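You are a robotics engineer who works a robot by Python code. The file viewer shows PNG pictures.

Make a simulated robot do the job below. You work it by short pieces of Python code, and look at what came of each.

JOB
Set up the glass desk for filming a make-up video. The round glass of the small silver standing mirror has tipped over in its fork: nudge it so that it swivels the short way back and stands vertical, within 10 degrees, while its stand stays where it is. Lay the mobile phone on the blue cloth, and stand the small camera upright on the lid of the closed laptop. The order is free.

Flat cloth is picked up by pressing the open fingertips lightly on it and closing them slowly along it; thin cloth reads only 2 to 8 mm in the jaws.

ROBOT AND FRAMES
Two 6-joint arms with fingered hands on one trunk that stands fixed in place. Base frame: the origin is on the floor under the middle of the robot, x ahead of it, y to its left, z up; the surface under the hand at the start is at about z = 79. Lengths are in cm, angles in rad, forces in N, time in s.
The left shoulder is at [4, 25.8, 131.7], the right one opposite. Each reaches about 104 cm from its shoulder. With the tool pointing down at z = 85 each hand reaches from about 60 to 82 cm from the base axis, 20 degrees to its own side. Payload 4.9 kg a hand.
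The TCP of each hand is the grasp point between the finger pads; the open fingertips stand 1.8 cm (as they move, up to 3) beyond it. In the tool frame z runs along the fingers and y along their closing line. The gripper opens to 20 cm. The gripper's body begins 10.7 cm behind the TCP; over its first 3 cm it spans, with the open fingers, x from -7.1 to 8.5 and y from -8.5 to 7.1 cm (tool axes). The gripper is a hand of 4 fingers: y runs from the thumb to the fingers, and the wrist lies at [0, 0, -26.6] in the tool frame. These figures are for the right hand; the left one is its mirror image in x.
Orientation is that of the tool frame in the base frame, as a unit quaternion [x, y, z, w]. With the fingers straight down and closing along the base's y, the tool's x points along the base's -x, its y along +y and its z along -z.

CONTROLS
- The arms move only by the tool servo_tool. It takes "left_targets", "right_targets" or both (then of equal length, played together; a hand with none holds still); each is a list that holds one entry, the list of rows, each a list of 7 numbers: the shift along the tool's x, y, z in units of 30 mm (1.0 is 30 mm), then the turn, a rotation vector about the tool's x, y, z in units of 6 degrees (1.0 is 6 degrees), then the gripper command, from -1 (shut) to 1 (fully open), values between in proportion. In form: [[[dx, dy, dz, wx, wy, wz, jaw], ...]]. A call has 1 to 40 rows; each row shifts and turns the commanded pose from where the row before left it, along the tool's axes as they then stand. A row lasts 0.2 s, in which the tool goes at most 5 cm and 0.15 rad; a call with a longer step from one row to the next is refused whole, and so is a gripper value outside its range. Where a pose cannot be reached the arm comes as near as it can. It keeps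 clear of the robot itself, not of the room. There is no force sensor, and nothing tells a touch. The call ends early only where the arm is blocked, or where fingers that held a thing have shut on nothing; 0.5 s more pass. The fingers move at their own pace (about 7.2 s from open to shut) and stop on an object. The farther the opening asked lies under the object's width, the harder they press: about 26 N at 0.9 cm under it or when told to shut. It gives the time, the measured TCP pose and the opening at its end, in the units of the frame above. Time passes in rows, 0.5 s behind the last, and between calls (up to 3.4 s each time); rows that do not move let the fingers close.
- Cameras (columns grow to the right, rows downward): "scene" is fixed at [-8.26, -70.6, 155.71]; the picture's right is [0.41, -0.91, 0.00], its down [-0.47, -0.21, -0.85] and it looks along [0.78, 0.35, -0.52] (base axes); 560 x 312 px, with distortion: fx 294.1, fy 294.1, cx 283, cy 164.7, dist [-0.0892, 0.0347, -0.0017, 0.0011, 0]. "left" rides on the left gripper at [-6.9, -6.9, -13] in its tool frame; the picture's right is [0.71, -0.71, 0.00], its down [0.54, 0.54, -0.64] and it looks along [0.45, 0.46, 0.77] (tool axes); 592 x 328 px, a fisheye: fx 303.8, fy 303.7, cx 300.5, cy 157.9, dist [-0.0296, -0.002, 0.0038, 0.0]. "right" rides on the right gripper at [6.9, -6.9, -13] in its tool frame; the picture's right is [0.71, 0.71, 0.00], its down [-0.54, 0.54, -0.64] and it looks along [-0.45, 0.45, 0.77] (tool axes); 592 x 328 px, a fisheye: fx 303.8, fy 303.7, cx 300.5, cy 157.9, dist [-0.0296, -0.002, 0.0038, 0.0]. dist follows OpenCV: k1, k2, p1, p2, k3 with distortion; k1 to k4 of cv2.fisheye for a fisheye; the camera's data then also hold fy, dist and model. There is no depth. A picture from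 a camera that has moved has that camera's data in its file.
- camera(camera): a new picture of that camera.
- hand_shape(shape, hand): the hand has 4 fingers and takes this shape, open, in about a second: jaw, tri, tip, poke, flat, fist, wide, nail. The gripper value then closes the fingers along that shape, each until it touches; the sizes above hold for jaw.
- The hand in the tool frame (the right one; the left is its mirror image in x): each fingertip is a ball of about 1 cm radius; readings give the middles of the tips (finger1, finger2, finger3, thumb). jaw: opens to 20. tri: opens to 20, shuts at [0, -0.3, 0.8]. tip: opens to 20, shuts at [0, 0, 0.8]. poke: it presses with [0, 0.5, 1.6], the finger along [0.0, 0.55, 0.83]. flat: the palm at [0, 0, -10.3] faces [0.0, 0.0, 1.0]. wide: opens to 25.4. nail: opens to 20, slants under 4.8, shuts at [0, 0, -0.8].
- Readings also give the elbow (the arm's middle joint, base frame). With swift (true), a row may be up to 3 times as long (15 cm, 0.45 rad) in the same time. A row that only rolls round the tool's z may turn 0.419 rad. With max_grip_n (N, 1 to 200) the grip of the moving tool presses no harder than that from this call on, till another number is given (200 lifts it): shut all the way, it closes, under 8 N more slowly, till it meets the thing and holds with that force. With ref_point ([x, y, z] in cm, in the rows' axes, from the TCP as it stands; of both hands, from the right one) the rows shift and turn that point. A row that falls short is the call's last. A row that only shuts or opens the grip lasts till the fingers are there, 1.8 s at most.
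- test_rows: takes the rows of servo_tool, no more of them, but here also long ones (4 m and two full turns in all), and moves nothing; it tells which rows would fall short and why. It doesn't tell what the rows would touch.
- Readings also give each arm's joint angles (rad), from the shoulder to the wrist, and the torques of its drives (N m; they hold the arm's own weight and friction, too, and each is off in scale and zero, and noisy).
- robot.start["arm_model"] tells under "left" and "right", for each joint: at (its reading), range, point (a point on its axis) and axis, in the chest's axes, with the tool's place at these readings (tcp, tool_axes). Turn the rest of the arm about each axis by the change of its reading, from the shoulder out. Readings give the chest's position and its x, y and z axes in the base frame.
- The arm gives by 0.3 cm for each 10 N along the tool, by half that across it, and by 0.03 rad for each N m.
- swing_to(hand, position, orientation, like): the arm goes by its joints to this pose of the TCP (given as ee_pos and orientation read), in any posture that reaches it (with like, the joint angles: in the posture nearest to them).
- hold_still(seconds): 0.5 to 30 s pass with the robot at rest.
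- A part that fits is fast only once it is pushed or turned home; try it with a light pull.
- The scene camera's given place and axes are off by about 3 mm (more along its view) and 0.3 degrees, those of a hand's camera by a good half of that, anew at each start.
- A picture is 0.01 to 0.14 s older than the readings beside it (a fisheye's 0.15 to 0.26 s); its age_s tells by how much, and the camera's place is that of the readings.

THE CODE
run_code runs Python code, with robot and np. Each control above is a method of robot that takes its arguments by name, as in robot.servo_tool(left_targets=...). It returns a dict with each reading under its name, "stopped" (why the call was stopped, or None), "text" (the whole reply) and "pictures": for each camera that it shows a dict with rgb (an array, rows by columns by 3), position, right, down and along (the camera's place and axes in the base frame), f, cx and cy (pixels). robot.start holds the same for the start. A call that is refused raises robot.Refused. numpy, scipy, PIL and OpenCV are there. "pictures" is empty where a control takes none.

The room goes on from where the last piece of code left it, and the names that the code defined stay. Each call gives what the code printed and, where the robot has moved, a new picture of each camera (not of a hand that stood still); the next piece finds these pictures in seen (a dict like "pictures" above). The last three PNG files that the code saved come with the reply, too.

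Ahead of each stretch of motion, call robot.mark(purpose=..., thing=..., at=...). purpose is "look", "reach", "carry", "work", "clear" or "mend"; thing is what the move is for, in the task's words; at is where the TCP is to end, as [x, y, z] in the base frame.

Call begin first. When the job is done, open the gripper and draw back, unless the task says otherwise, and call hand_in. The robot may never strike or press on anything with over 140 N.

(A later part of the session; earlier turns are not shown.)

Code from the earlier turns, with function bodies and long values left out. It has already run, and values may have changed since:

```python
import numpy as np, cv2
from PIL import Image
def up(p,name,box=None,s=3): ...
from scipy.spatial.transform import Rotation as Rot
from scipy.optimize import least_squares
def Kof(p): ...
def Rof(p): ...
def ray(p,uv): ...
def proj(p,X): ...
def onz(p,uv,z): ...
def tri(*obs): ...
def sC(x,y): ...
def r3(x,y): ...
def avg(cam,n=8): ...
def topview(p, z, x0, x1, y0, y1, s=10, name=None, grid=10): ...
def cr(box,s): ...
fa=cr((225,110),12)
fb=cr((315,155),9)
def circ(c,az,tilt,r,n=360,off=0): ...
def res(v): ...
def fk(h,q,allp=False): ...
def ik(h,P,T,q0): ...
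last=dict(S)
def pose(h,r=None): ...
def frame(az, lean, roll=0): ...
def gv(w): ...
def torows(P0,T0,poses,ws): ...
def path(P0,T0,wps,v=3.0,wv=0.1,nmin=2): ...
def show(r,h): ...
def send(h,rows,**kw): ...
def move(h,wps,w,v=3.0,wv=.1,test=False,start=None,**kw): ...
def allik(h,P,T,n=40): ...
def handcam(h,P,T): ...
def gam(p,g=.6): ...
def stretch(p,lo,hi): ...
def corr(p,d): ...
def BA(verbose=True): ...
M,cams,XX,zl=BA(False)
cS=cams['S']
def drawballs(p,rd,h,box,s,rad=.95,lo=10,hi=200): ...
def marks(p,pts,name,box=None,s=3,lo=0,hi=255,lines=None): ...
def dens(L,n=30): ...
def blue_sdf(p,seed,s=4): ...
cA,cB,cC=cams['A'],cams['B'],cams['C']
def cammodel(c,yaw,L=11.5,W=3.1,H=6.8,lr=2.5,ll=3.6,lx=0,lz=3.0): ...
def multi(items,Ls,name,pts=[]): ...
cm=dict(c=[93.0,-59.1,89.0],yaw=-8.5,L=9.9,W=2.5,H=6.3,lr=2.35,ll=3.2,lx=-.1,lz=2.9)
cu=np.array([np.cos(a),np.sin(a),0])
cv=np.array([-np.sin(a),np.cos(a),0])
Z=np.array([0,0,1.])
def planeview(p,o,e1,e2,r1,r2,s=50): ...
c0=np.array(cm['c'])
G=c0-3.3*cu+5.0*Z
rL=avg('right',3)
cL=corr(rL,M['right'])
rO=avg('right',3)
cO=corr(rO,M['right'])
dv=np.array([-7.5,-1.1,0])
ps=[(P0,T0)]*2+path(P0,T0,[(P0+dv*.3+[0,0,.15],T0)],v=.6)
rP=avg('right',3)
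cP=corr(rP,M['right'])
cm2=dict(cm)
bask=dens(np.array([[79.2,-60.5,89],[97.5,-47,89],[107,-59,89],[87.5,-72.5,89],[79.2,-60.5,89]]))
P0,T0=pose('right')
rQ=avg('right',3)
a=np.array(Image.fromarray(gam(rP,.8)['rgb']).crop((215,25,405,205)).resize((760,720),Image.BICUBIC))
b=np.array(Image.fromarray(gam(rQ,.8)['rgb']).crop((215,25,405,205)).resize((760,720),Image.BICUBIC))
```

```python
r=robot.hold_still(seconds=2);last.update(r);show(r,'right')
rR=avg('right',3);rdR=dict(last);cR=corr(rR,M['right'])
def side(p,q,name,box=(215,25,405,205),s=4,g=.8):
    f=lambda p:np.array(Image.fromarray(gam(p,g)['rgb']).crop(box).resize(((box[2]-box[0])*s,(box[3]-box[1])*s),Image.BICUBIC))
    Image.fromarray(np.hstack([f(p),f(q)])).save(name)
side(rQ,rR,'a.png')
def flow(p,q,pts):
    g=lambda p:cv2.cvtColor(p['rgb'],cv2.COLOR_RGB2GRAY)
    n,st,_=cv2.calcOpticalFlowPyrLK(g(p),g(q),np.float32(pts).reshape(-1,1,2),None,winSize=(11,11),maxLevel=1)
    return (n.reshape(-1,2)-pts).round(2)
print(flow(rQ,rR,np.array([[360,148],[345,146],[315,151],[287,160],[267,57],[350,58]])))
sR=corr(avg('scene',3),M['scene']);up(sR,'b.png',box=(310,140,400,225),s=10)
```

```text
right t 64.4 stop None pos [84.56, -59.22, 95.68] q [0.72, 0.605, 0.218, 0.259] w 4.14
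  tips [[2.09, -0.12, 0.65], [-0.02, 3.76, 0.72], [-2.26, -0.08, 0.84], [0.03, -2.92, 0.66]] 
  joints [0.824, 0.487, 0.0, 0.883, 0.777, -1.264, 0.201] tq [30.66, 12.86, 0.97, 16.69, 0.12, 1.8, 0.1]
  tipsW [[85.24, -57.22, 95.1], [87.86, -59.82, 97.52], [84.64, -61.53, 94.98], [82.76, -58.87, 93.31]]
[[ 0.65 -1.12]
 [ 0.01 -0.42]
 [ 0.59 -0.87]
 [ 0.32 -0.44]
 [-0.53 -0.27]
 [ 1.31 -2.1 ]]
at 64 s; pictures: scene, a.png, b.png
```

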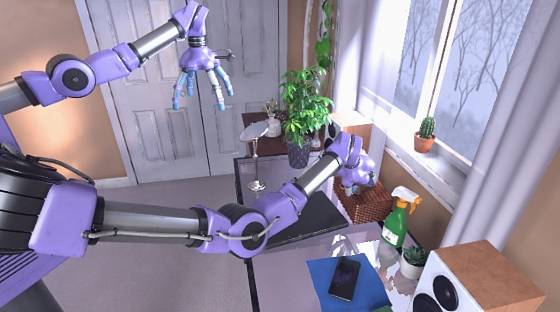

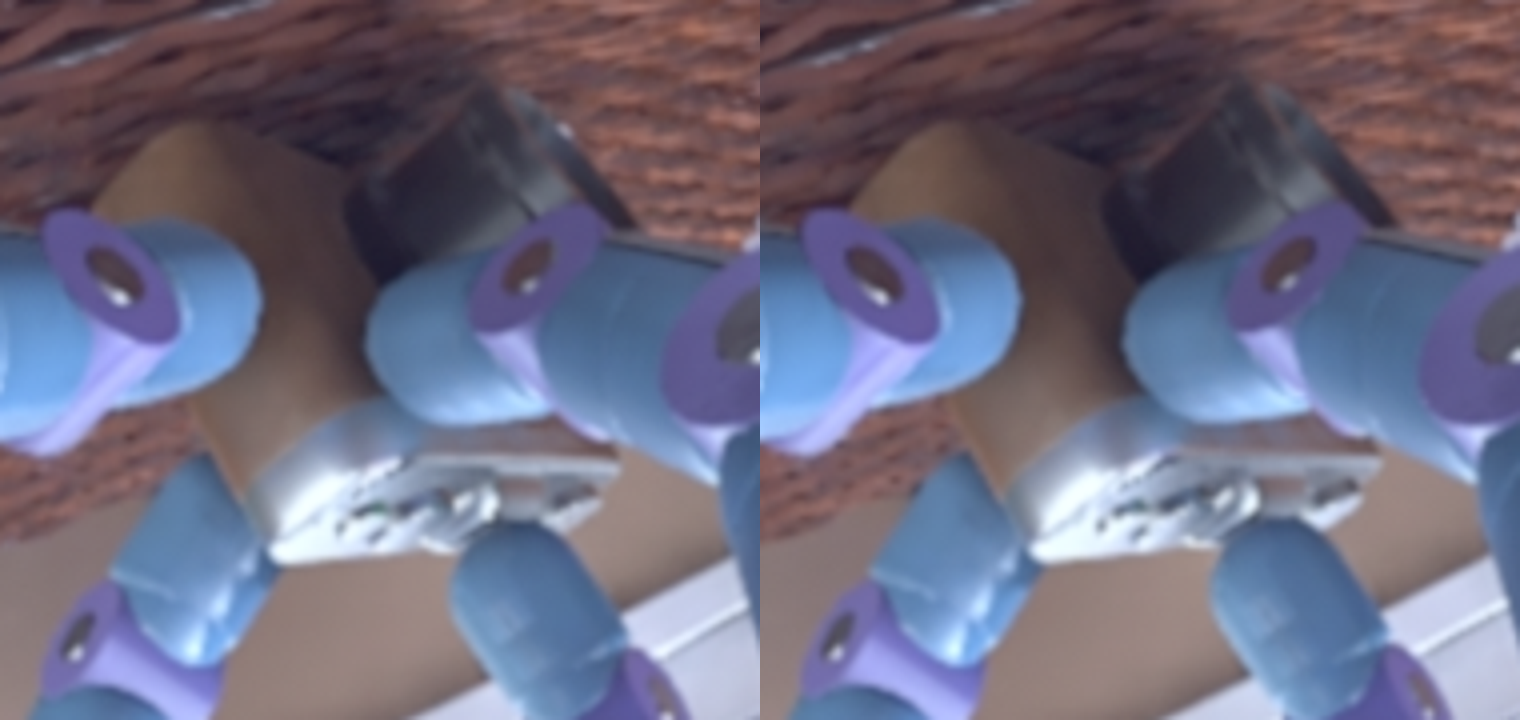

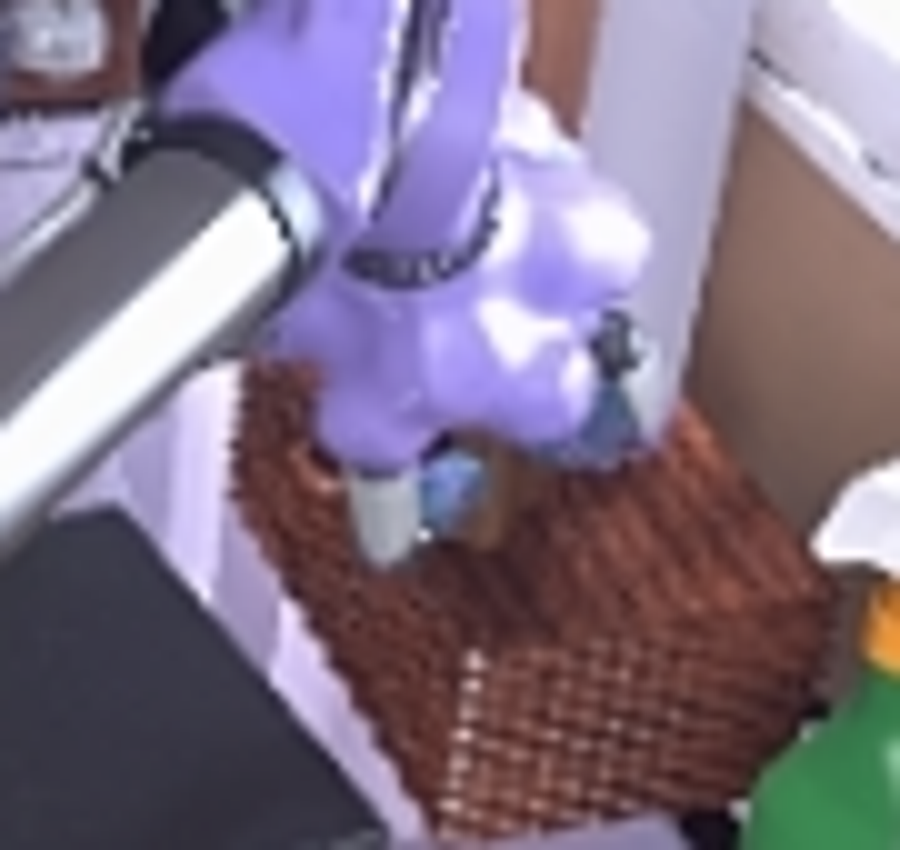

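```python
def onplane(p,uv,o,n):
    d=ray(p,uv);return p['position']+d*np.dot(o-p['position'],n)/np.dot(d,n)
side(rL,rR,'a.png')
fR=cr((215,25),4)
feat=[((858,495),(282,558),c0+6.3*Z,Z),((795,178),(195,122),c0+1.0*cv,cv),((1130,437),(620,455),c0+1.1*cv,cv),((910,466),(350,520),c0,cv),((955,462),(410,503),c0+.2*cv,cv),((1078,461),(578,491),c0,cv),((918,245),(343,210),c0+1.3*cv,cv)]
X3=np.array([onplane(cL,r3(*a),o,n) for a,b,o,n in feat]);print(((X3-c0)@np.c_[cu,cv,Z]))
def pnp(p,uvs,t0,X3=X3):
    f=least_squares(lambda x:(proj(p,Rot.from_rotvec(x[3:]).apply(X3-c0)+c0+x[:3])-uvs).ravel(),np.r_[t0,0,0,0])
    R=Rot.from_rotvec(f.x[3:]);print('t',f.x[:3],'rot about u,v,z',np.degrees(f.x[3:]@np.c_[cu,cv,Z]),'res',np.abs(f.fun).max())
    B=np.array([cu*i*4.5+cv*j*1.2 for i in(-1,1) for j in(-1,1)]);print('bottom',(R.apply(B)+c0+f.x[:3]).round(2).tolist());return f.x
xR=pnp(cR,np.array([fR(*b) for a,b,o,n in feat]),[-4.5,-.7,1])
```

```text
[[-4.01 -1.18  6.3 ]
 [-4.22  1.    0.32]
 [ 5.13  1.1   6.25]
 [-3.9  -0.    6.44]
 [-2.68  0.2   6.48]
 [ 3.77  0.    6.28]
 [-1.31  1.3   1.65]]
t [-5.   -0.47  0.65] rot about u,v,z [ 0.81  3.62 -0.14] res 3.729975910794167
bottom [[83.37, -60.08, 89.92], [83.74, -57.71, 89.95], [92.25, -61.42, 89.35], [92.62, -59.05, 89.38]]
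at 64 s; pictures: a.png
```

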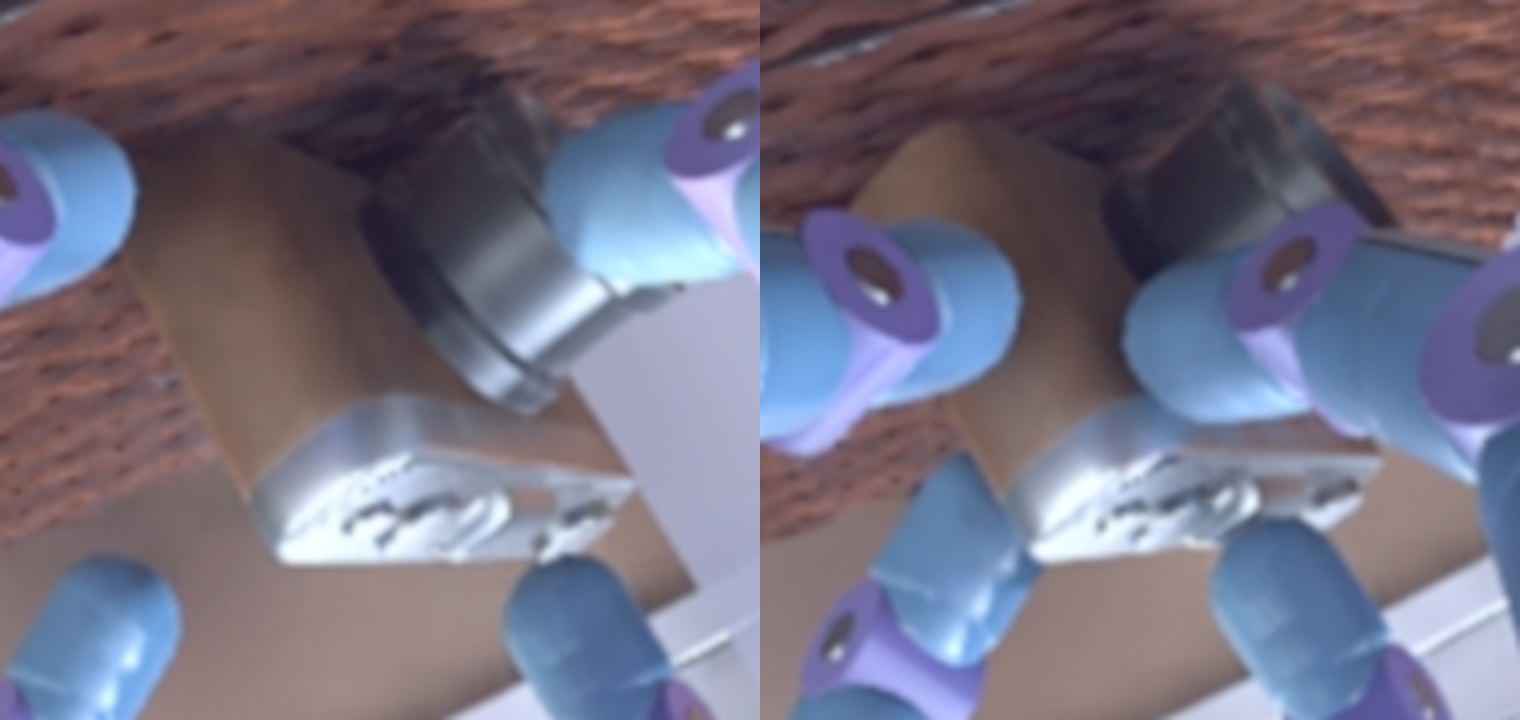

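```python
P0,T0=pose('right')
Tc2=frame(-10,44,90);Pend=np.array([69.5,-39.5,86.8])
robot.mark(purpose='carry',thing='small camera',at=Pend.tolist())
Pa=P0+[-1.5,0,1.2]
move('right',[(Pa,Tc2),([75,-49,96.5],Tc2),(Pend+[.5,-.5,3],Tc2),(Pend,Tc2)],0,v=2,test=True)
r=move('right',[(Pa,Tc2)],0,v=.9)
rT=avg('right',3);side(rR,rT,'a.png')
fp=np.array([[360,148],[345,146],[315,151],[287,160],[267,57],[350,58]])
print(flow(rR,rT,fp))
```

```text
18 every row is in reach
right fingertips at the last pose, as now bent (base frame): [[70.3, -37.6, 86.1], [72.7, -40.1, 88.8], [69.6, -41.8, 86.0], [68.0, -39.2, 84.1]]
right t 65.6 stop None pos [82.99, -59.22, 96.83] q [0.71, 0.594, 0.243, 0.29] w 4.15
  tips [[2.09, -0.12, 0.65], [-0.13, 3.81, 0.76], [-2.26, -0.08, 0.84], [0.03, -2.92, 0.66]] 
  joints [0.693, 0.534, 0.0, 1.072, 0.819, -1.229, 0.253] tq [28.59, 14.67, 0.79, 16.23, 0.17, 1.94, 0.11]
  tipsW [[83.72, -57.23, 96.28], [86.17, -59.92, 98.96], [83.11, -61.54, 96.17], [81.4, -58.9, 94.31]]
[[-1.25  0.39]
 [-0.42  0.48]
 [ 1.28 -0.22]
 [-0.34  0.18]
 [ 1.62 -1.3 ]
 [ 0.21 -0.68]]
at 66 s; pictures: scene, right, a.png
```

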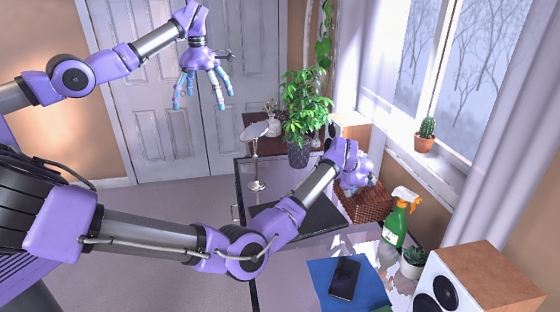

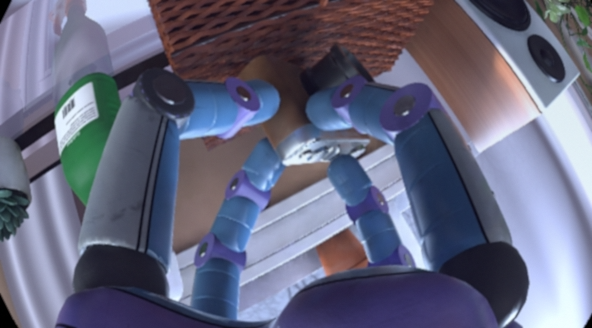

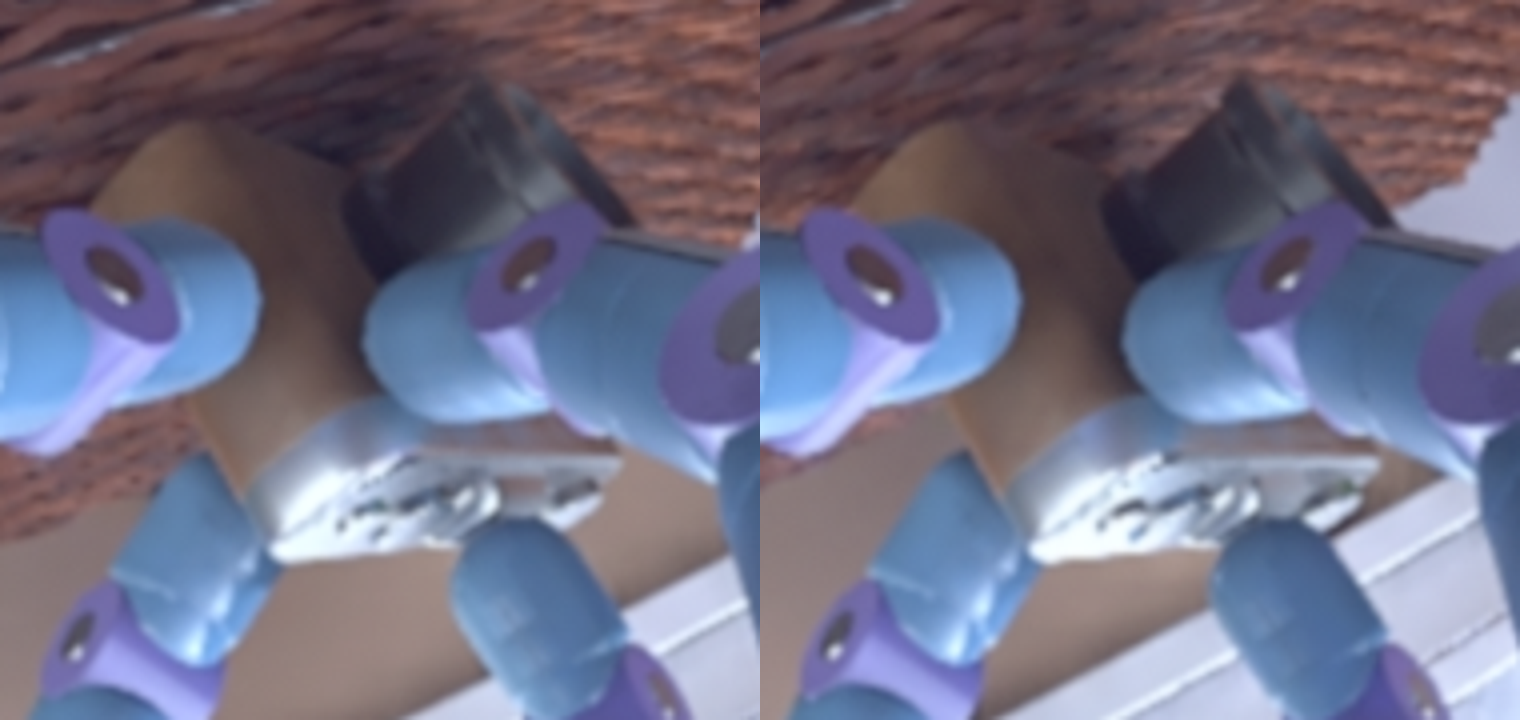

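```python
r=move('right',[([75.5,-49.5,96.2],Tc2),(Pend+[.2,-.2,3.5],Tc2),(Pend+[0,0,1.3],Tc2)],0,v=2)
rU=avg('right',3);rdU=dict(last);cU=corr(rU,M['right']);side(rL,rU,'a.png')
sU=corr(avg('scene',3),M['scene']);up(sU,'b.png',box=(250,160,350,250),s=10)
```

```text
right t 69.2 stop None pos [69.44, -39.53, 88.06] q [0.71, 0.597, 0.239, 0.285] w 4.15
  tips [[2.09, -0.12, 0.65], [-0.13, 3.81, 0.76], [-2.26, -0.08, 0.84], [0.03, -2.92, 0.66]] 
  joints [0.159, 0.323, 0.0, 1.752, 0.548, -1.368, 0.627] tq [19.99, 9.59, 0.52, 16.57, -0.33, 1.71, 0.15]
  tipsW [[70.16, -37.53, 87.51], [72.65, -40.22, 90.14], [69.57, -41.85, 87.4], [67.81, -39.22, 85.57]]
at 69 s; pictures: scene, right, a.png, b.png
```

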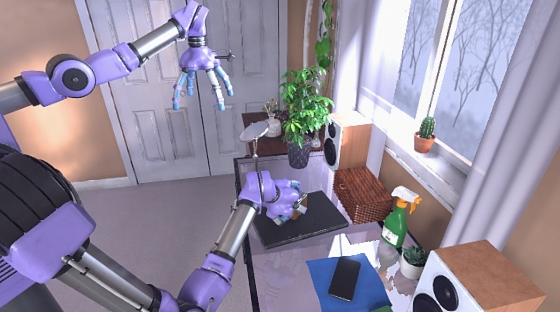

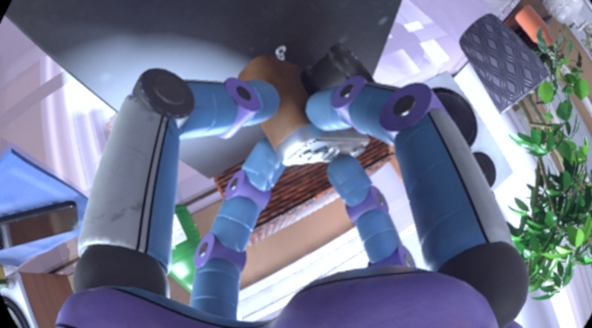

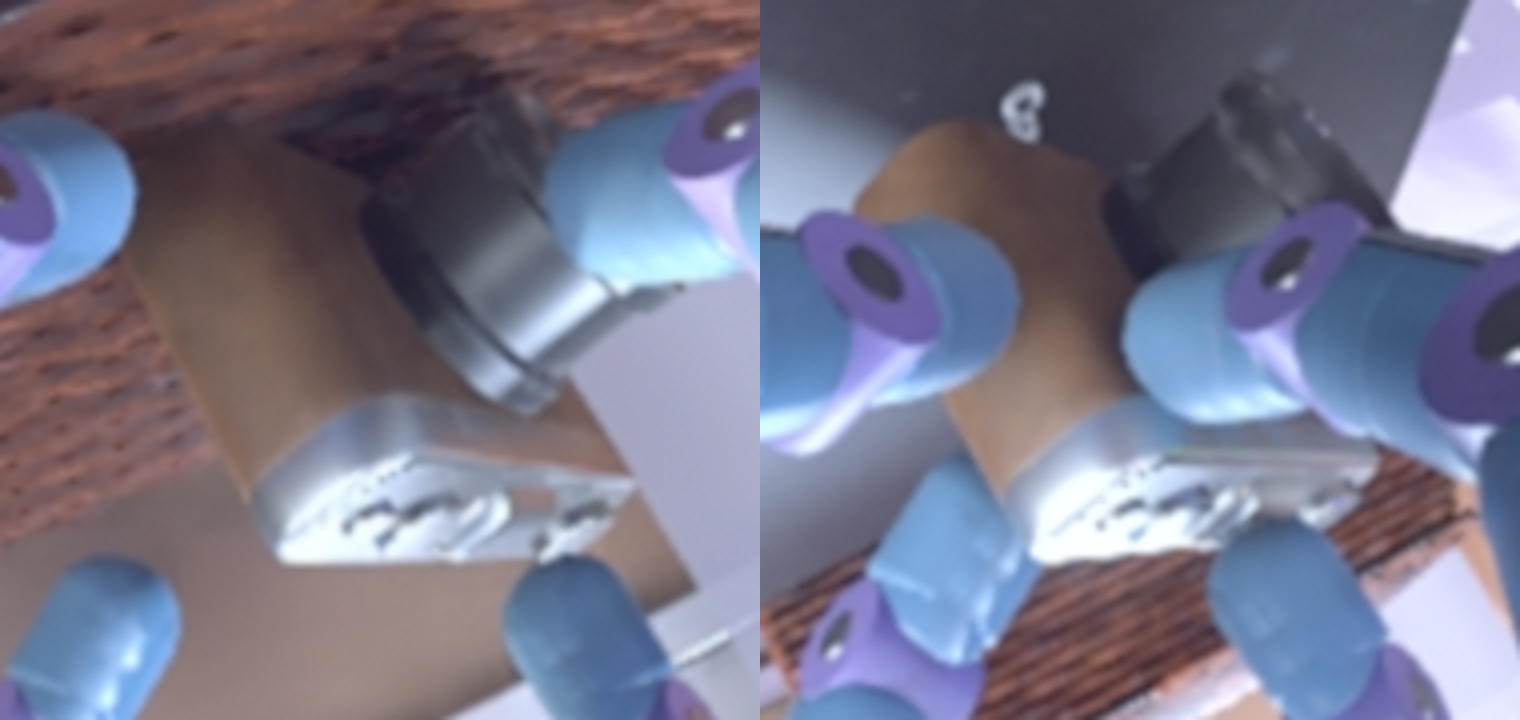

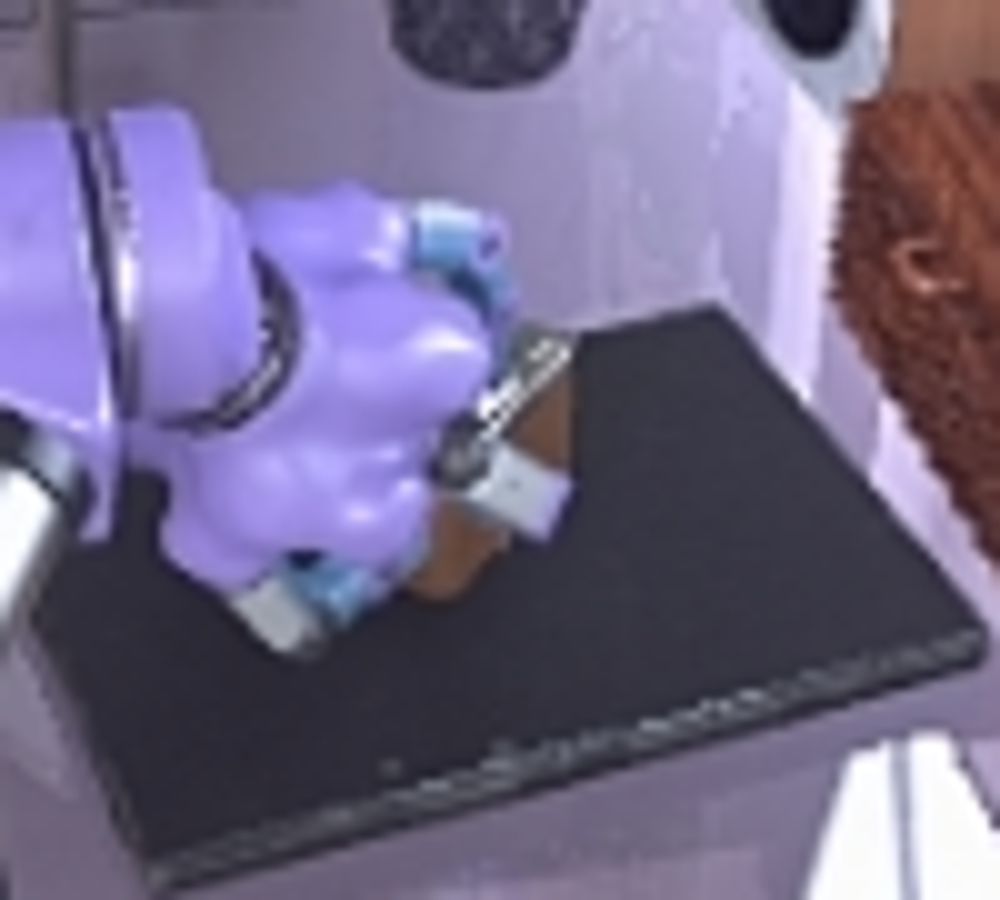

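```python
P0,T0=pose('right')
r=move('right',[([P0[0],P0[1],86.65],frame(-10,44.3,90))],0,v=.5)
rV=avg('right',3);side(rU,rV,'a.png')
```

```text
right t 70.6 stop None pos [69.47, -39.45, 86.76] q [0.708, 0.596, 0.244, 0.291] w 4.15
  tips [[1.99, 0.02, 0.74], [-0.13, 3.81, 0.76], [-2.26, -0.08, 0.84], [0.09, -2.93, 0.62]] 
  joints [0.14, 0.314, 0.0, 1.737, 0.517, -1.307, 0.607] tq [17.0, 8.92, 0.61, 15.32, -0.32, 1.16, 0.12]
  tipsW [[70.34, -37.58, 86.24], [72.65, -40.13, 88.9], [69.61, -41.77, 86.11], [67.86, -39.08, 84.26]]
at 71 s; pictures: scene, right, a.png
```

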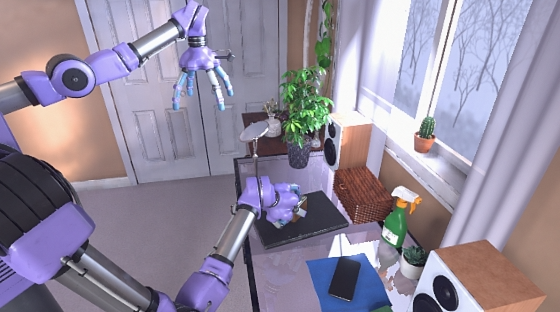

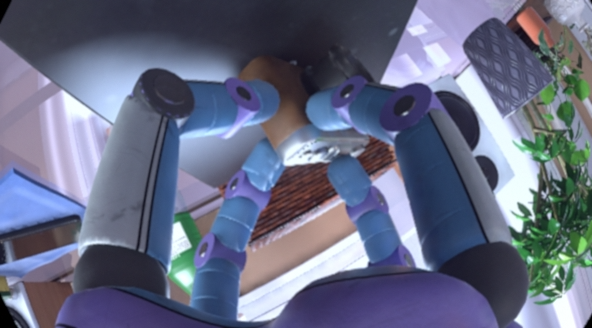

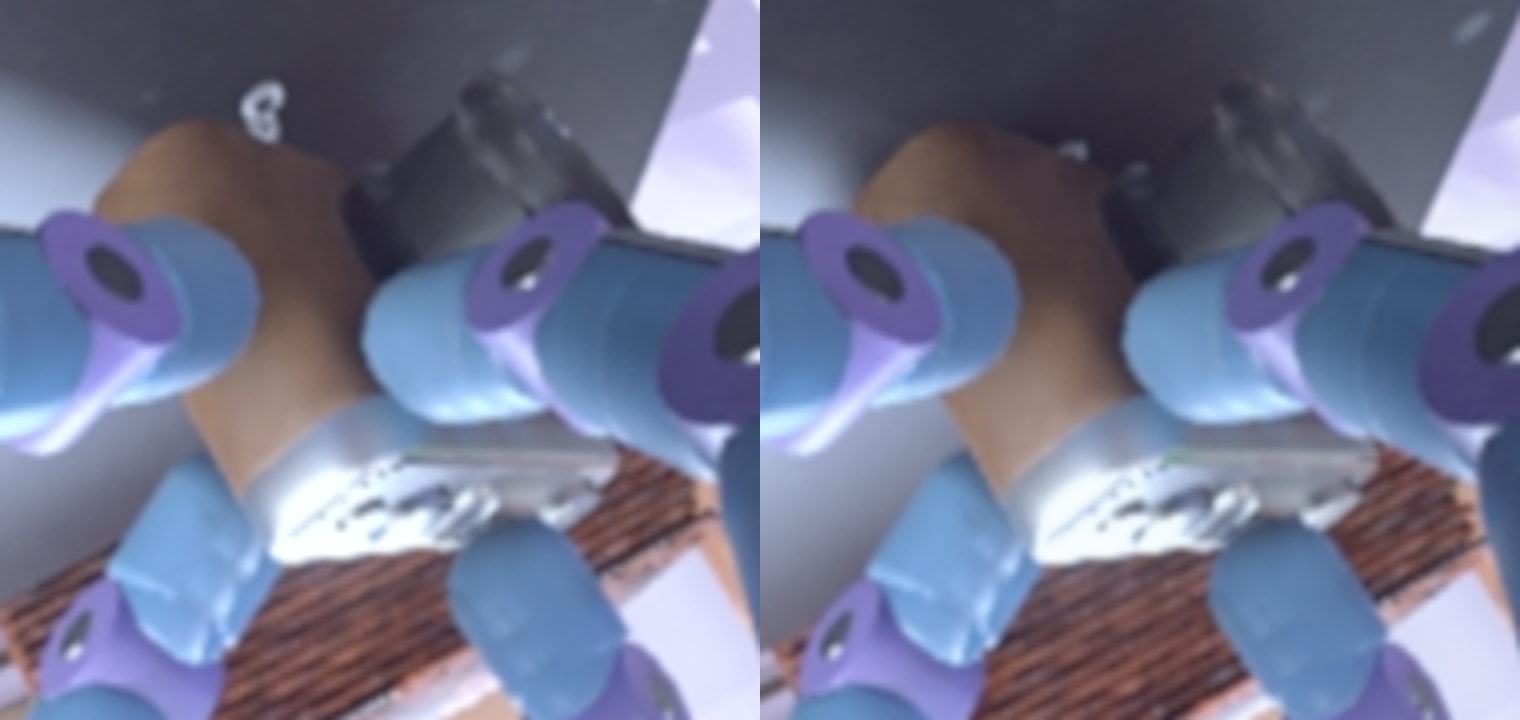

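```python
P0,T0=pose('right')
robot.mark(purpose='clear',thing='small camera',at=(P0-9*T0[:,2]).tolist())
r=send('right',[[0]*6+[gv(w)] for w in (4.6,5.2,5.8,6.4,7,7.4,7.4)])
rW=avg('right',3);side(rV,rW,'a.png')
```

```text
right t 78.1 stop None pos [69.43, -39.47, 86.71] q [0.708, 0.596, 0.244, 0.291] w 7.46
  tips [[4.72, 0.05, 0.8], [0.02, 4.49, 0.8], [-4.74, 0.04, 0.78], [-0.07, -4.55, 0.7]] 
  joints [0.138, 0.314, 0.0, 1.737, 0.515, -1.304, 0.607] tq [18.2, 9.29, 0.9, 15.02, -0.37, 1.29, 0.06]
  tipsW [[70.83, -34.92, 86.17], [73.14, -40.09, 89.29], [69.19, -44.24, 86.19], [66.71, -39.07, 83.02]]
at 78 s; pictures: scene, right, a.png
```

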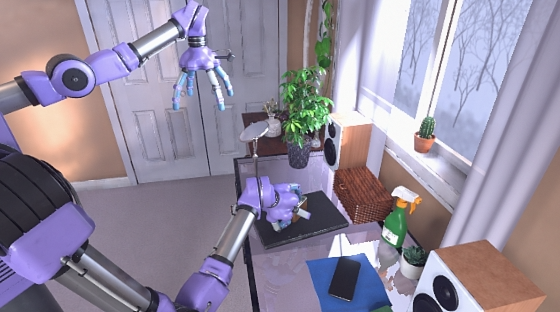

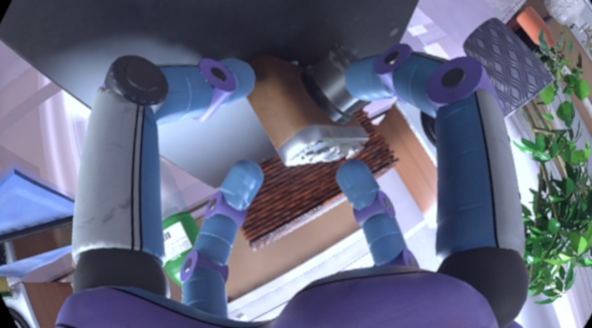

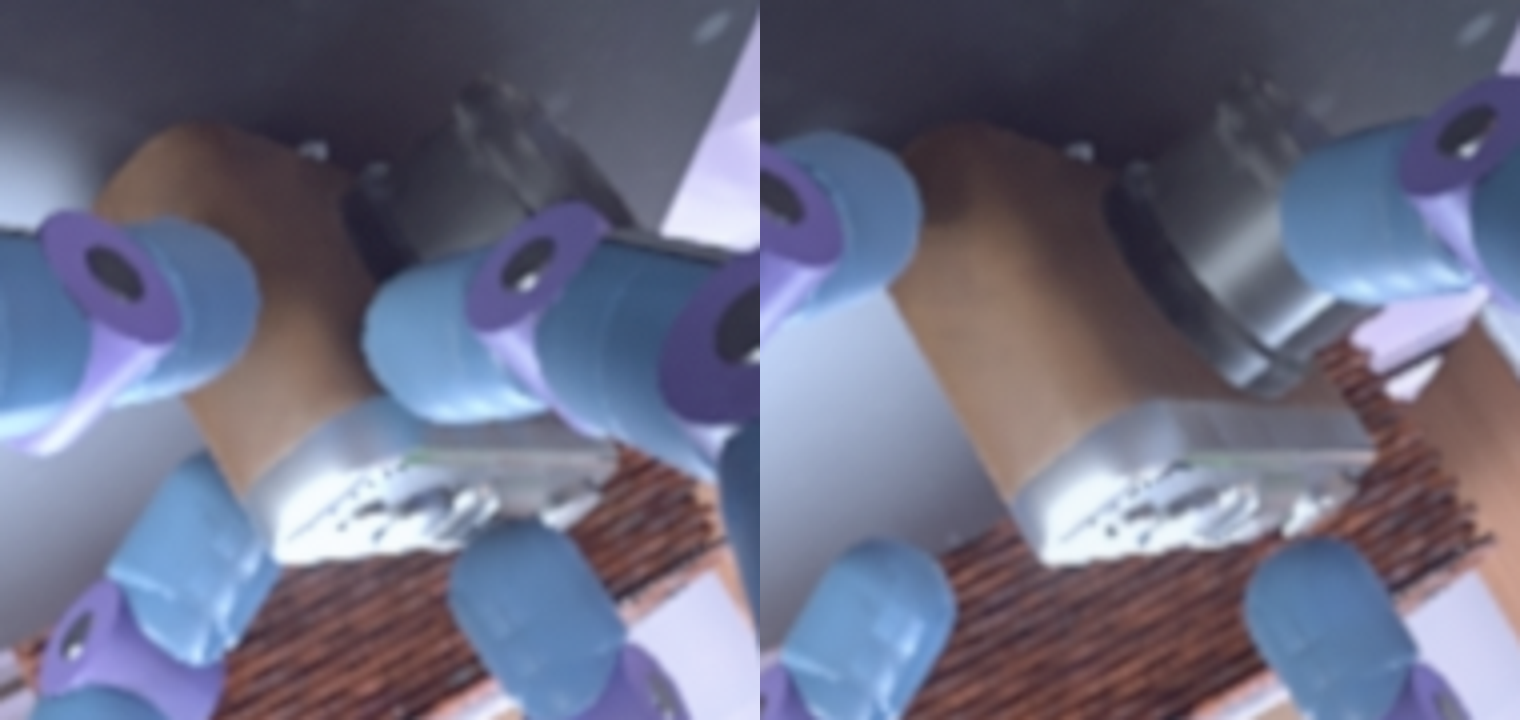

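```python
pts=np.array([[73.3,-40,85],[86.5,-14.8,80],[86.5,-14.8,105.7],[86.5,-14.8,112.5]])
P0,T0=pose('right');q=np.array(last['right_joint angles'])
for P,T in [([58,-50,99],frame(10,60,0)),([58,-50,101],frame(10,58,20)),([58,-48,101],frame(15,55,30)),([58,-46,102],frame(20,55,45)),([58,-46,102],frame(25,52,45))]:
    q1,e=ik('right',np.array(P),T,q);p,_,pp=fk('right',q1,True)
    print(P,q1,round(e,2),proj(handcam('right',P,T),pts).round().tolist(),'elbow',pp[3],'scene px tcp/wrist',proj(cS,np.array([p,pp[5]])).round().tolist())
```

```text
[58, -50, 99] [-0.56  1.57  0.    1.94 -0.06 -0.28  0.11] 5.1 [[364.0, 52.0], [399.0, 112.0], [323.0, 212.0], [303.0, 238.0]] elbow [  6.8  -63.13 129.95] scene px tcp/wrist [[310.0, 206.0], [294.0, 222.0]]
[58, -50, 101] [-0.47  1.57  0.    1.95  0.51 -0.33 -0.06] 5.98 [[371.0, 22.0], [432.0, 75.0], [389.0, 194.0], [376.0, 225.0]] elbow [  6.94 -63.13 130.21] scene px tcp/wrist [[311.0, 199.0], [294.0, 205.0]]
[58, -48, 101] [-0.41  1.57  0.    1.94  1.08 -0.34 -0.48] 5.36 [[338.0, 10.0], [415.0, 57.0], [391.0, 184.0], [382.0, 218.0]] elbow [  7.02 -63.13 130.37] scene px tcp/wrist [[305.0, 197.0], [298.0, 196.0]]
[58, -46, 102] [-0.38  1.57  0.    1.93  1.44 -0.35 -0.6 ] 5.17 [[303.0, -8.0], [401.0, 23.0], [405.0, 156.0], [403.0, 192.0]] elbow [  7.06 -63.13 130.47] scene px tcp/wrist [[299.0, 192.0], [300.0, 190.0]]
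[58, -46, 102] [-0.33  1.57  0.    1.88  1.87 -0.48 -1.  ] 4.5 [[291.0, 1.0], [382.0, 35.0], [386.0, 166.0], [385.0, 202.0]] elbow [  7.11 -63.13 130.61] scene px tcp/wrist [[300.0, 193.0], [312.0, 184.0]]
at 78 s; pictures: none, as the robot has not moved
```

```python
for P,T in [([60,-50,104],frame(10,45,20)),([60,-50,104],frame(15,42,30)),([60,-48,104],frame(15,42,35)),([60,-48,105],frame(20,42,45)),([61,-48,106],frame(25,42,50)),([60,-49,106],frame(20,38,45))]:
    q1,e=ik('right',np.array(P),T,q);p,_,pp=fk('right',q1,True)
    print(P,q1,round(e,2),proj(handcam('right',P,T),pts).round().tolist(),'elbow',pp[3],'scene px tcp/wrist',proj(cS,np.array([p,pp[5]])).round().tolist())
```

```text
[60, -50, 104] [-0.21  1.57  0.    1.93  1.47 -0.77 -0.7 ] 2.97 [[364.0, 32.0], [420.0, 97.0], [390.0, 220.0], [379.0, 254.0]] elbow [  7.22 -63.13 131.  ] scene px tcp/wrist [[314.0, 188.0], [305.0, 161.0]]
[60, -50, 104] [-0.18  1.57  0.    1.88  1.68 -0.82 -0.75] 2.27 [[350.0, 29.0], [414.0, 88.0], [401.0, 213.0], [395.0, 248.0]] elbow [  7.24 -63.13 131.08] scene px tcp/wrist [[314.0, 188.0], [314.0, 157.0]]
[60, -48, 104] [-0.19  1.57  0.    1.94  1.6  -0.81 -0.58] 1.83 [[337.0, 20.0], [415.0, 76.0], [410.0, 205.0], [406.0, 242.0]] elbow [  7.23 -63.13 131.07] scene px tcp/wrist [[308.0, 187.0], [305.0, 157.0]]
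[60, -48, 105] [-0.16  1.57  0.    1.89  1.77 -0.84 -0.61] 1.92 [[324.0, 9.0], [410.0, 56.0], [421.0, 185.0], [421.0, 222.0]] elbow [  7.25 -63.13 131.16] scene px tcp/wrist [[308.0, 184.0], [313.0, 153.0]]
[61, -48, 106] [-0.14  1.57  0.    1.85  1.92 -0.86 -0.71] 0.98 [[314.0, -2.0], [400.0, 45.0], [419.0, 173.0], [422.0, 210.0]] elbow [  7.26 -63.13 131.23] scene px tcp/wrist [[309.0, 181.0], [322.0, 150.0]]
[60, -49, 106] [-0.11  1.57  0.    1.87  1.83 -0.97 -0.59] 1.14 [[330.0, 17.0], [411.0, 68.0], [425.0, 193.0], [426.0, 230.0]] elbow [  7.27 -63.13 131.32] scene px tcp/wrist [[311.0, 183.0], [318.0, 144.0]]
at 78 s; pictures: none, as the robot has not moved
```

```python
for P,T in [([61,-46,100],frame(8,38,18)),([61,-45,100],frame(13,38,27)),([60,-45,100],frame(15,34,32)),([60,-46,99],frame(15,32,35))]:
    q1,e=ik('right',np.array(P),T,q);p,_,pp=fk('right',q1,True)
    print(P,q1,round(e,2),proj(handcam('right',P,T),pts).round().tolist(),'elbow',pp[3],'scene px tcp/wrist',proj(cS,np.array([p,pp[5],pp[3]])).round().tolist())
    move('right',[(P0-6*T0[:,2],T0),(P,T)],20,test=True)
```

```text
[61, -46, 100] [-0.03  1.17  0.    1.98  1.36 -1.25 -0.64] 0.0 [[329.0, 58.0], [399.0, 129.0], [369.0, 261.0], [358.0, 298.0]] elbow [  6.89 -60.11 116.9 ] scene px tcp/wrist [[302.0, 197.0], [289.0, 165.0], [255.0, 357.0]]
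20 every row is in reach
right fingertips at the last pose, as now bent (base frame): [[57.9, -45.0, 96.6], [62.1, -41.5, 100.2], [65.3, -46.9, 102.1], [61.1, -50.5, 98.5]]
[61, -45, 100] [-0.02  1.16  0.    1.97  1.43 -1.24 -0.6 ] 0.0 [[315.0, 49.0], [397.0, 113.0], [378.0, 249.0], [371.0, 287.0]] elbow [  7.02 -60.01 116.68] scene px tcp/wrist [[299.0, 196.0], [291.0, 165.0], [255.0, 357.0]]
19 every row is in reach
right fingertips at the last pose, as now bent (base frame): [[57.9, -43.6, 96.8], [62.3, -40.6, 100.6], [65.3, -46.3, 101.9], [60.9, -49.3, 98.1]]
[60, -45, 100] [ 0.03  1.14  0.    1.96  1.51 -1.37 -0.52] 0.0 [[305.0, 62.0], [392.0, 121.0], [384.0, 256.0], [380.0, 294.0]] elbow [  7.69 -59.66 116.04] scene px tcp/wrist [[298.0, 198.0], [293.0, 160.0], [256.0, 353.0]]
18 every row is in reach
right fingertips at the last pose, as now bent (base frame): [[56.7, -43.4, 97.1], [61.5, -40.6, 100.7], [64.3, -46.5, 101.5], [59.5, -49.2, 97.9]]
[60, -46, 99] [ 0.05  1.09  0.    1.92  1.52 -1.45 -0.49] 0.0 [[313.0, 77.0], [401.0, 129.0], [399.0, 265.0], [396.0, 302.0]] elbow [  8.18 -58.95 114.71] scene px tcp/wrist [[301.0, 201.0], [297.0, 161.0], [253.0, 352.0]]
18 every row is in reach
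right fingertips at the last pose, as now bent (base frame): [[56.6, -44.2, 96.3], [61.7, -41.7, 99.7], [64.3, -47.7, 100.3], [59.3, -50.2, 96.9]]
at 78 s; pictures: scene
```

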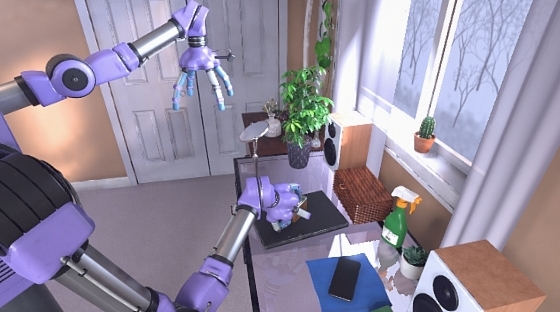

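```python
Pr=np.array([64,-45,103.]);Tr=frame(12,46,18)
q1,e=ik('right',Pr,Tr,q);print(q1,e,proj(handcam('right',Pr,Tr),pts).round().tolist())
assert e<.1
ps=path(P0,T0,[(P0-6*T0[:,2]+[0,0,.5],T0),(Pr,Tr)],2,.09)
ws=[7.4,7.4,7.4,9]+[20]*(len(ps)-4)
rows=torows(P0,T0,ps,ws)+[[0]*6+[1]]
t=robot.test_rows(right_targets=[rows])['text'];print(t)
if t.startswith('every'):
    robot.mark(purpose='clear',thing='small camera',at=Pr.tolist())
    r=send('right',rows)
    rX=avg('right',6);cX=corr(rX,M['right']);scX=avg('scene',4)
    up(rX,'a.png',s=3);up(scX,'b.png',box=(220,100,440,312),s=5)
```

```text
[-0.    1.16  0.    1.96  1.35 -1.08 -0.78] 3.8570289252549286e-14 [[350.0, 3.0], [410.0, 87.0], [372.0, 221.0], [359.0, 258.0]]
every row is in reach
right fingertips at the last pose, as now bent (base frame): [[61.3, -44.1, 99.2], [64.7, -40.5, 103.4], [68.0, -45.7, 105.6], [64.6, -49.4, 101.4]]
right t 83.0 stop None pos [64.11, -45.07, 103.07] q [0.051, 0.919, 0.1, 0.377] w 19.85
  tips [[11.06, -0.02, 0.8], [-0.04, 10.92, 0.85], [-11.05, 0.01, 0.78], [-0.09, -11.0, 0.78]] 
  joints [0.009, 1.141, 0.0, 1.957, 1.337, -1.105, -0.773] tq [15.26, 20.88, 0.41, 7.29, -0.25, 1.41, 0.07]
  tipsW [[56.82, -43.1, 94.95], [64.94, -34.31, 104.93], [72.51, -46.82, 110.08], [64.52, -55.69, 100.14]]
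at 83 s; pictures: scene, right, a.png, b.png
```

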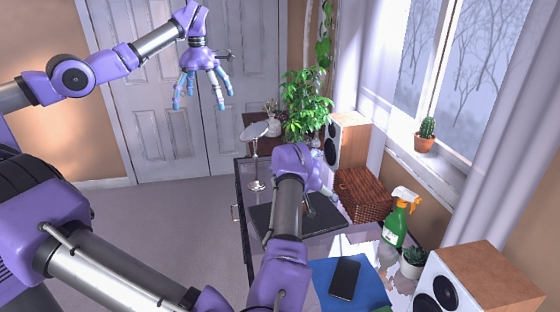

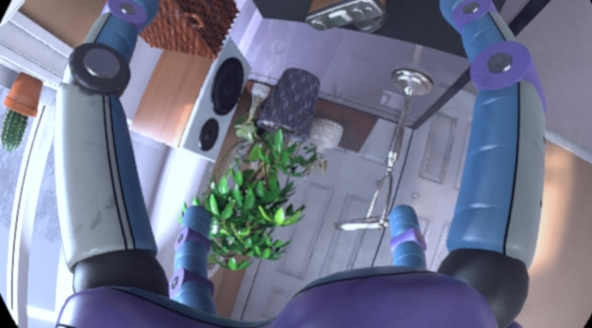

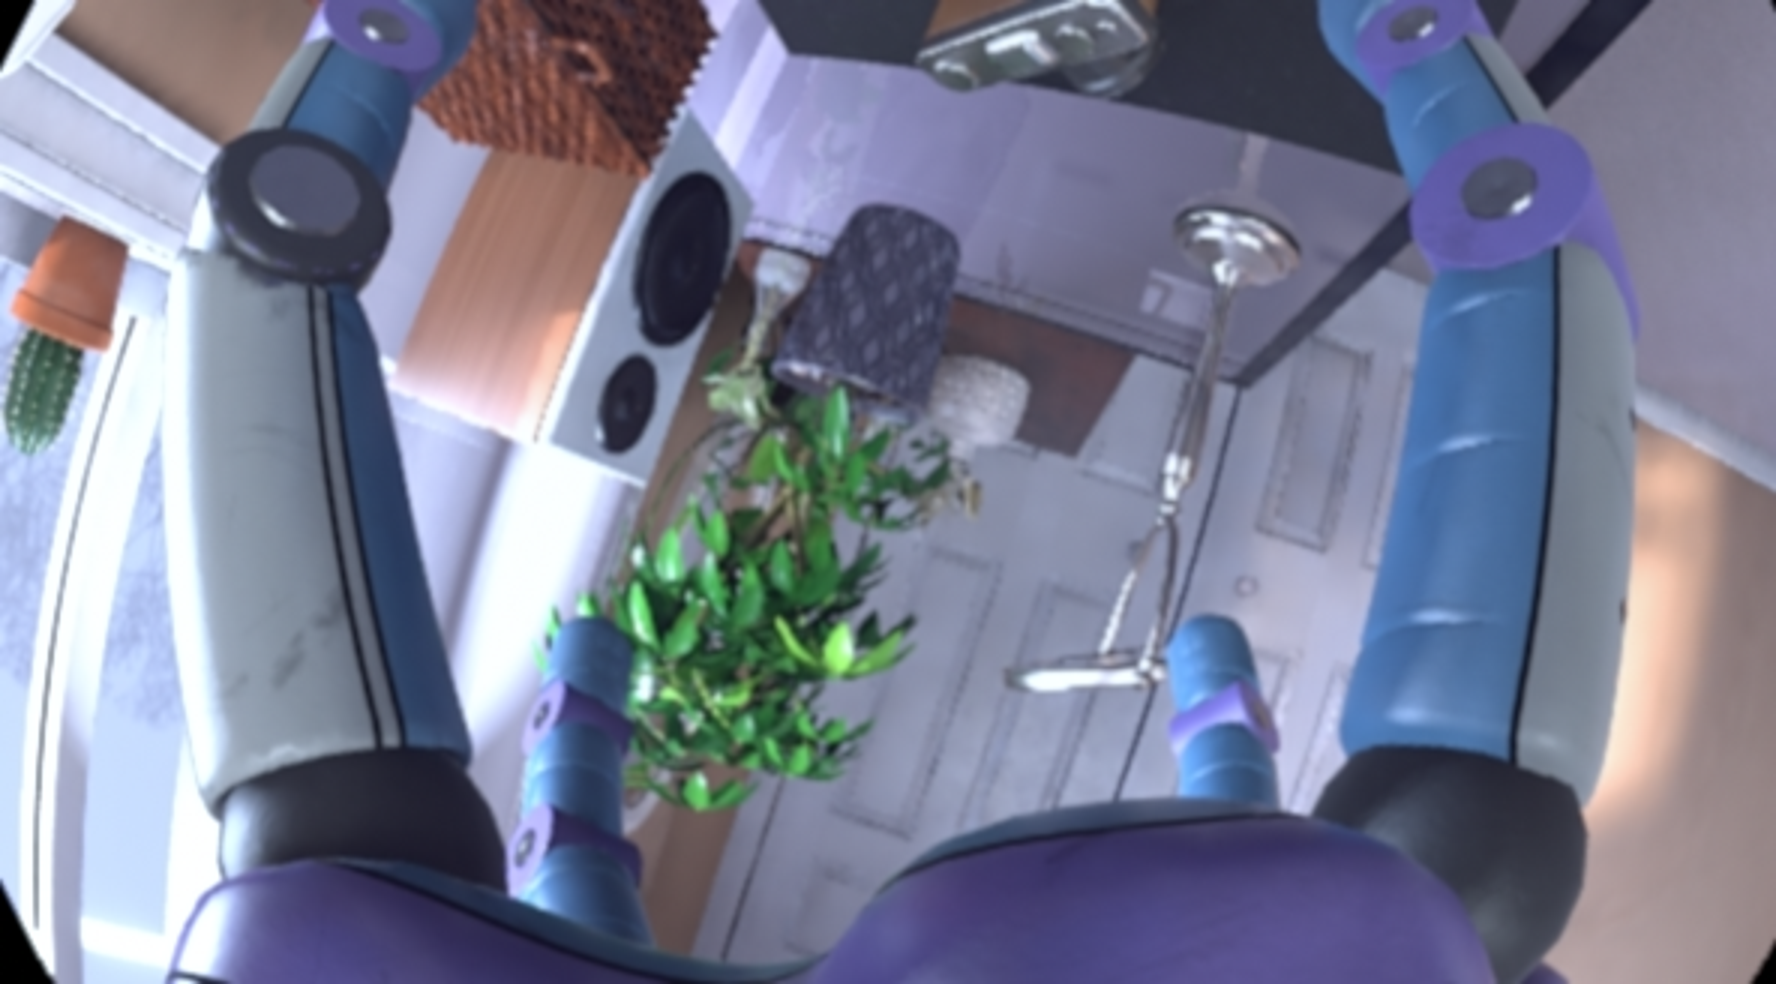

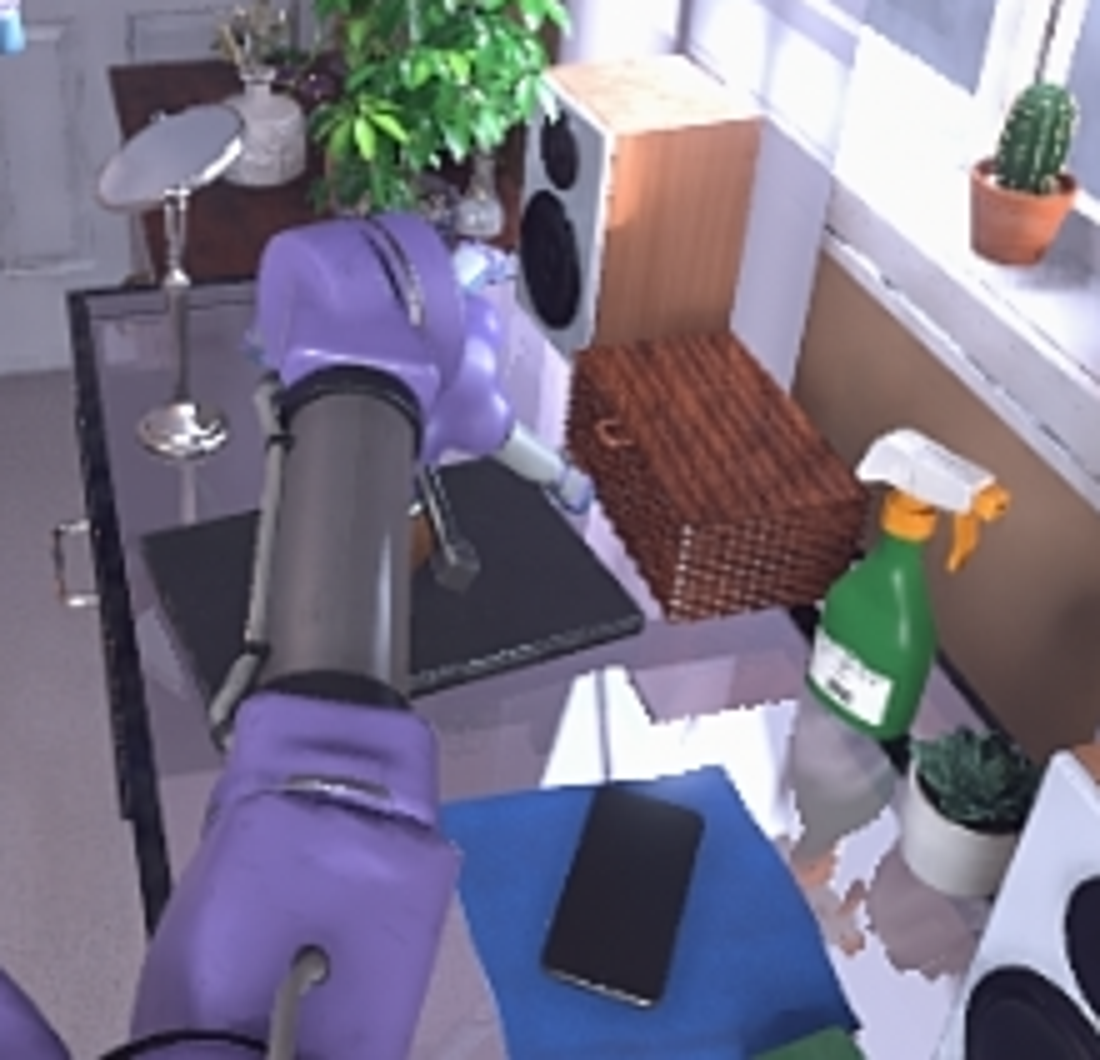

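```python
up(rX,'a.png',box=(325,140,425,245),s=10)
print('knob',tri((cS,fa(364,558)),(cA,fb(305,545)),(cX,r3(1177,468))))
print('base',tri((cS,fa(379,915)),(cA,fb(256,186)),(cX,r3(1238,238))))
print('near pivot',tri((cS,fa(362,345)),(cA,fb(317,722)),(cX,r3(1153,672))))
print('far pivot',tri((cS,fa(322,160)),(cA,fb(370,1003)),(cX,r3(1103,662))))
# outer silhouettes of the disc
eS=[fa(*q) for q in [(172,335),(178,295),(240,218),(290,182),(380,142),(450,127),(505,143),(526,185),(520,240),(480,285),(430,322),(310,372),(240,392),(195,380)]]
eA=[fb(*q) for q in [(480,682),(540,712),(560,780),(525,858),(450,932),(290,1028),(210,1042),(150,1015),(126,945),(175,845),(250,775),(400,700)]]
eX=[r3(*q) for q in [(1007,678),(1040,692),(1100,688),(1050,659)]]
def sil(p,v,e):
    C=np.vstack([circ(v[:3],v[3],v[4],v[5],240,o) for o in(-v[6],v[6])]);h=cv2.convexHull((proj(p,C)*100).astype(np.float32))
    return [cv2.pointPolygonTest(h,(float(q[0]*100),float(q[1]*100)),True)/100 for q in e]
pv=[(cS,fa(362,345),fa(322,160)),(cA,fb(317,722),fb(370,1003)),(cX,r3(1153,672),r3(1103,662))]
def res(v):
    a=np.array([np.cos(v[3]),np.sin(v[3]),0]);o=sil(cS,v,eS)+sil(cA,v,eA)+sil(cX,v,eX)
    for p,n,f_ in pv: o+=list((proj(p,v[:3]-v[7]*a)-n)*.7)+list((proj(p,v[:3]+v[7]*a)-f_)*.7)
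    return o
f=least_squares(res,[86.5,-14.8,105.7,.6,.43,6.8,.5,7.5],diff_step=1e-4,x_scale=[1,1,1,.1,.1,1,1,1]);mv=f.x;print(mv,np.degrees(mv[3:5]),np.array(f.fun))
def mirlines(v,tilt=None):
    t=v[4] if tilt is None else np.radians(tilt);a=np.array([np.cos(v[3]),np.sin(v[3]),0])
    return [circ(v[:3],v[3],t,v[5],60,o) for o in(-v[6],v[6])]+[np.linspace(v[:3]-v[7]*a,v[:3]+v[7]*a,4),np.linspace(v[:3],[v[0],v[1],79],8),circ(np.array([v[0],v[1],79.2]),0,0,4.1,40)]
multi([(cS,(225,110,285,200),8),(cA,(315,155,395,280),6),(cX,(325,55,445,245),4)],mirlines(mv),'b.png')
```

```text
knob (array([ 86.72, -14.79,  93.94]), [array([-0.2,  0.1]), array([-0.2,  0.1]), array([-0.2,  0.2])])
base (array([ 86.41, -14.87,  78.55]), [array([0.1, 0.3]), array([-0.1,  0.4]), array([0.2, 0.4])])
near pivot (array([ 80.37, -18.97, 105.78]), [array([0.1, 0.6]), array([ 1.5, -0. ]), array([-2.6,  0.5])])
far pivot (array([ 92.42, -10.52, 106.1 ]), [array([-0.3,  0.4]), array([0.5, 0. ]), array([-1.5,  0.3])])
[ 86.27 -14.9  105.86   0.61   0.42   6.57   0.48   7.63] [34.79 24.24] [ 0.74  0.44 -0.12 -0.27 -0.24 -0.42 -0.44 -0.28 -0.84 -0.6  -0.34  0.47
 -0.06  0.19 -0.01 -0.46  0.07  0.24  0.86  0.18 -0.4  -0.93 -0.57 -0.2
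  0.17  0.88  1.12 -0.24  0.07  0.03  0.17  0.67 -0.05  0.59  0.89 -0.6
  0.05 -0.39 -1.62  0.84 -1.15 -0.75]
at 83 s; pictures: a.png, t.png, b.png
```

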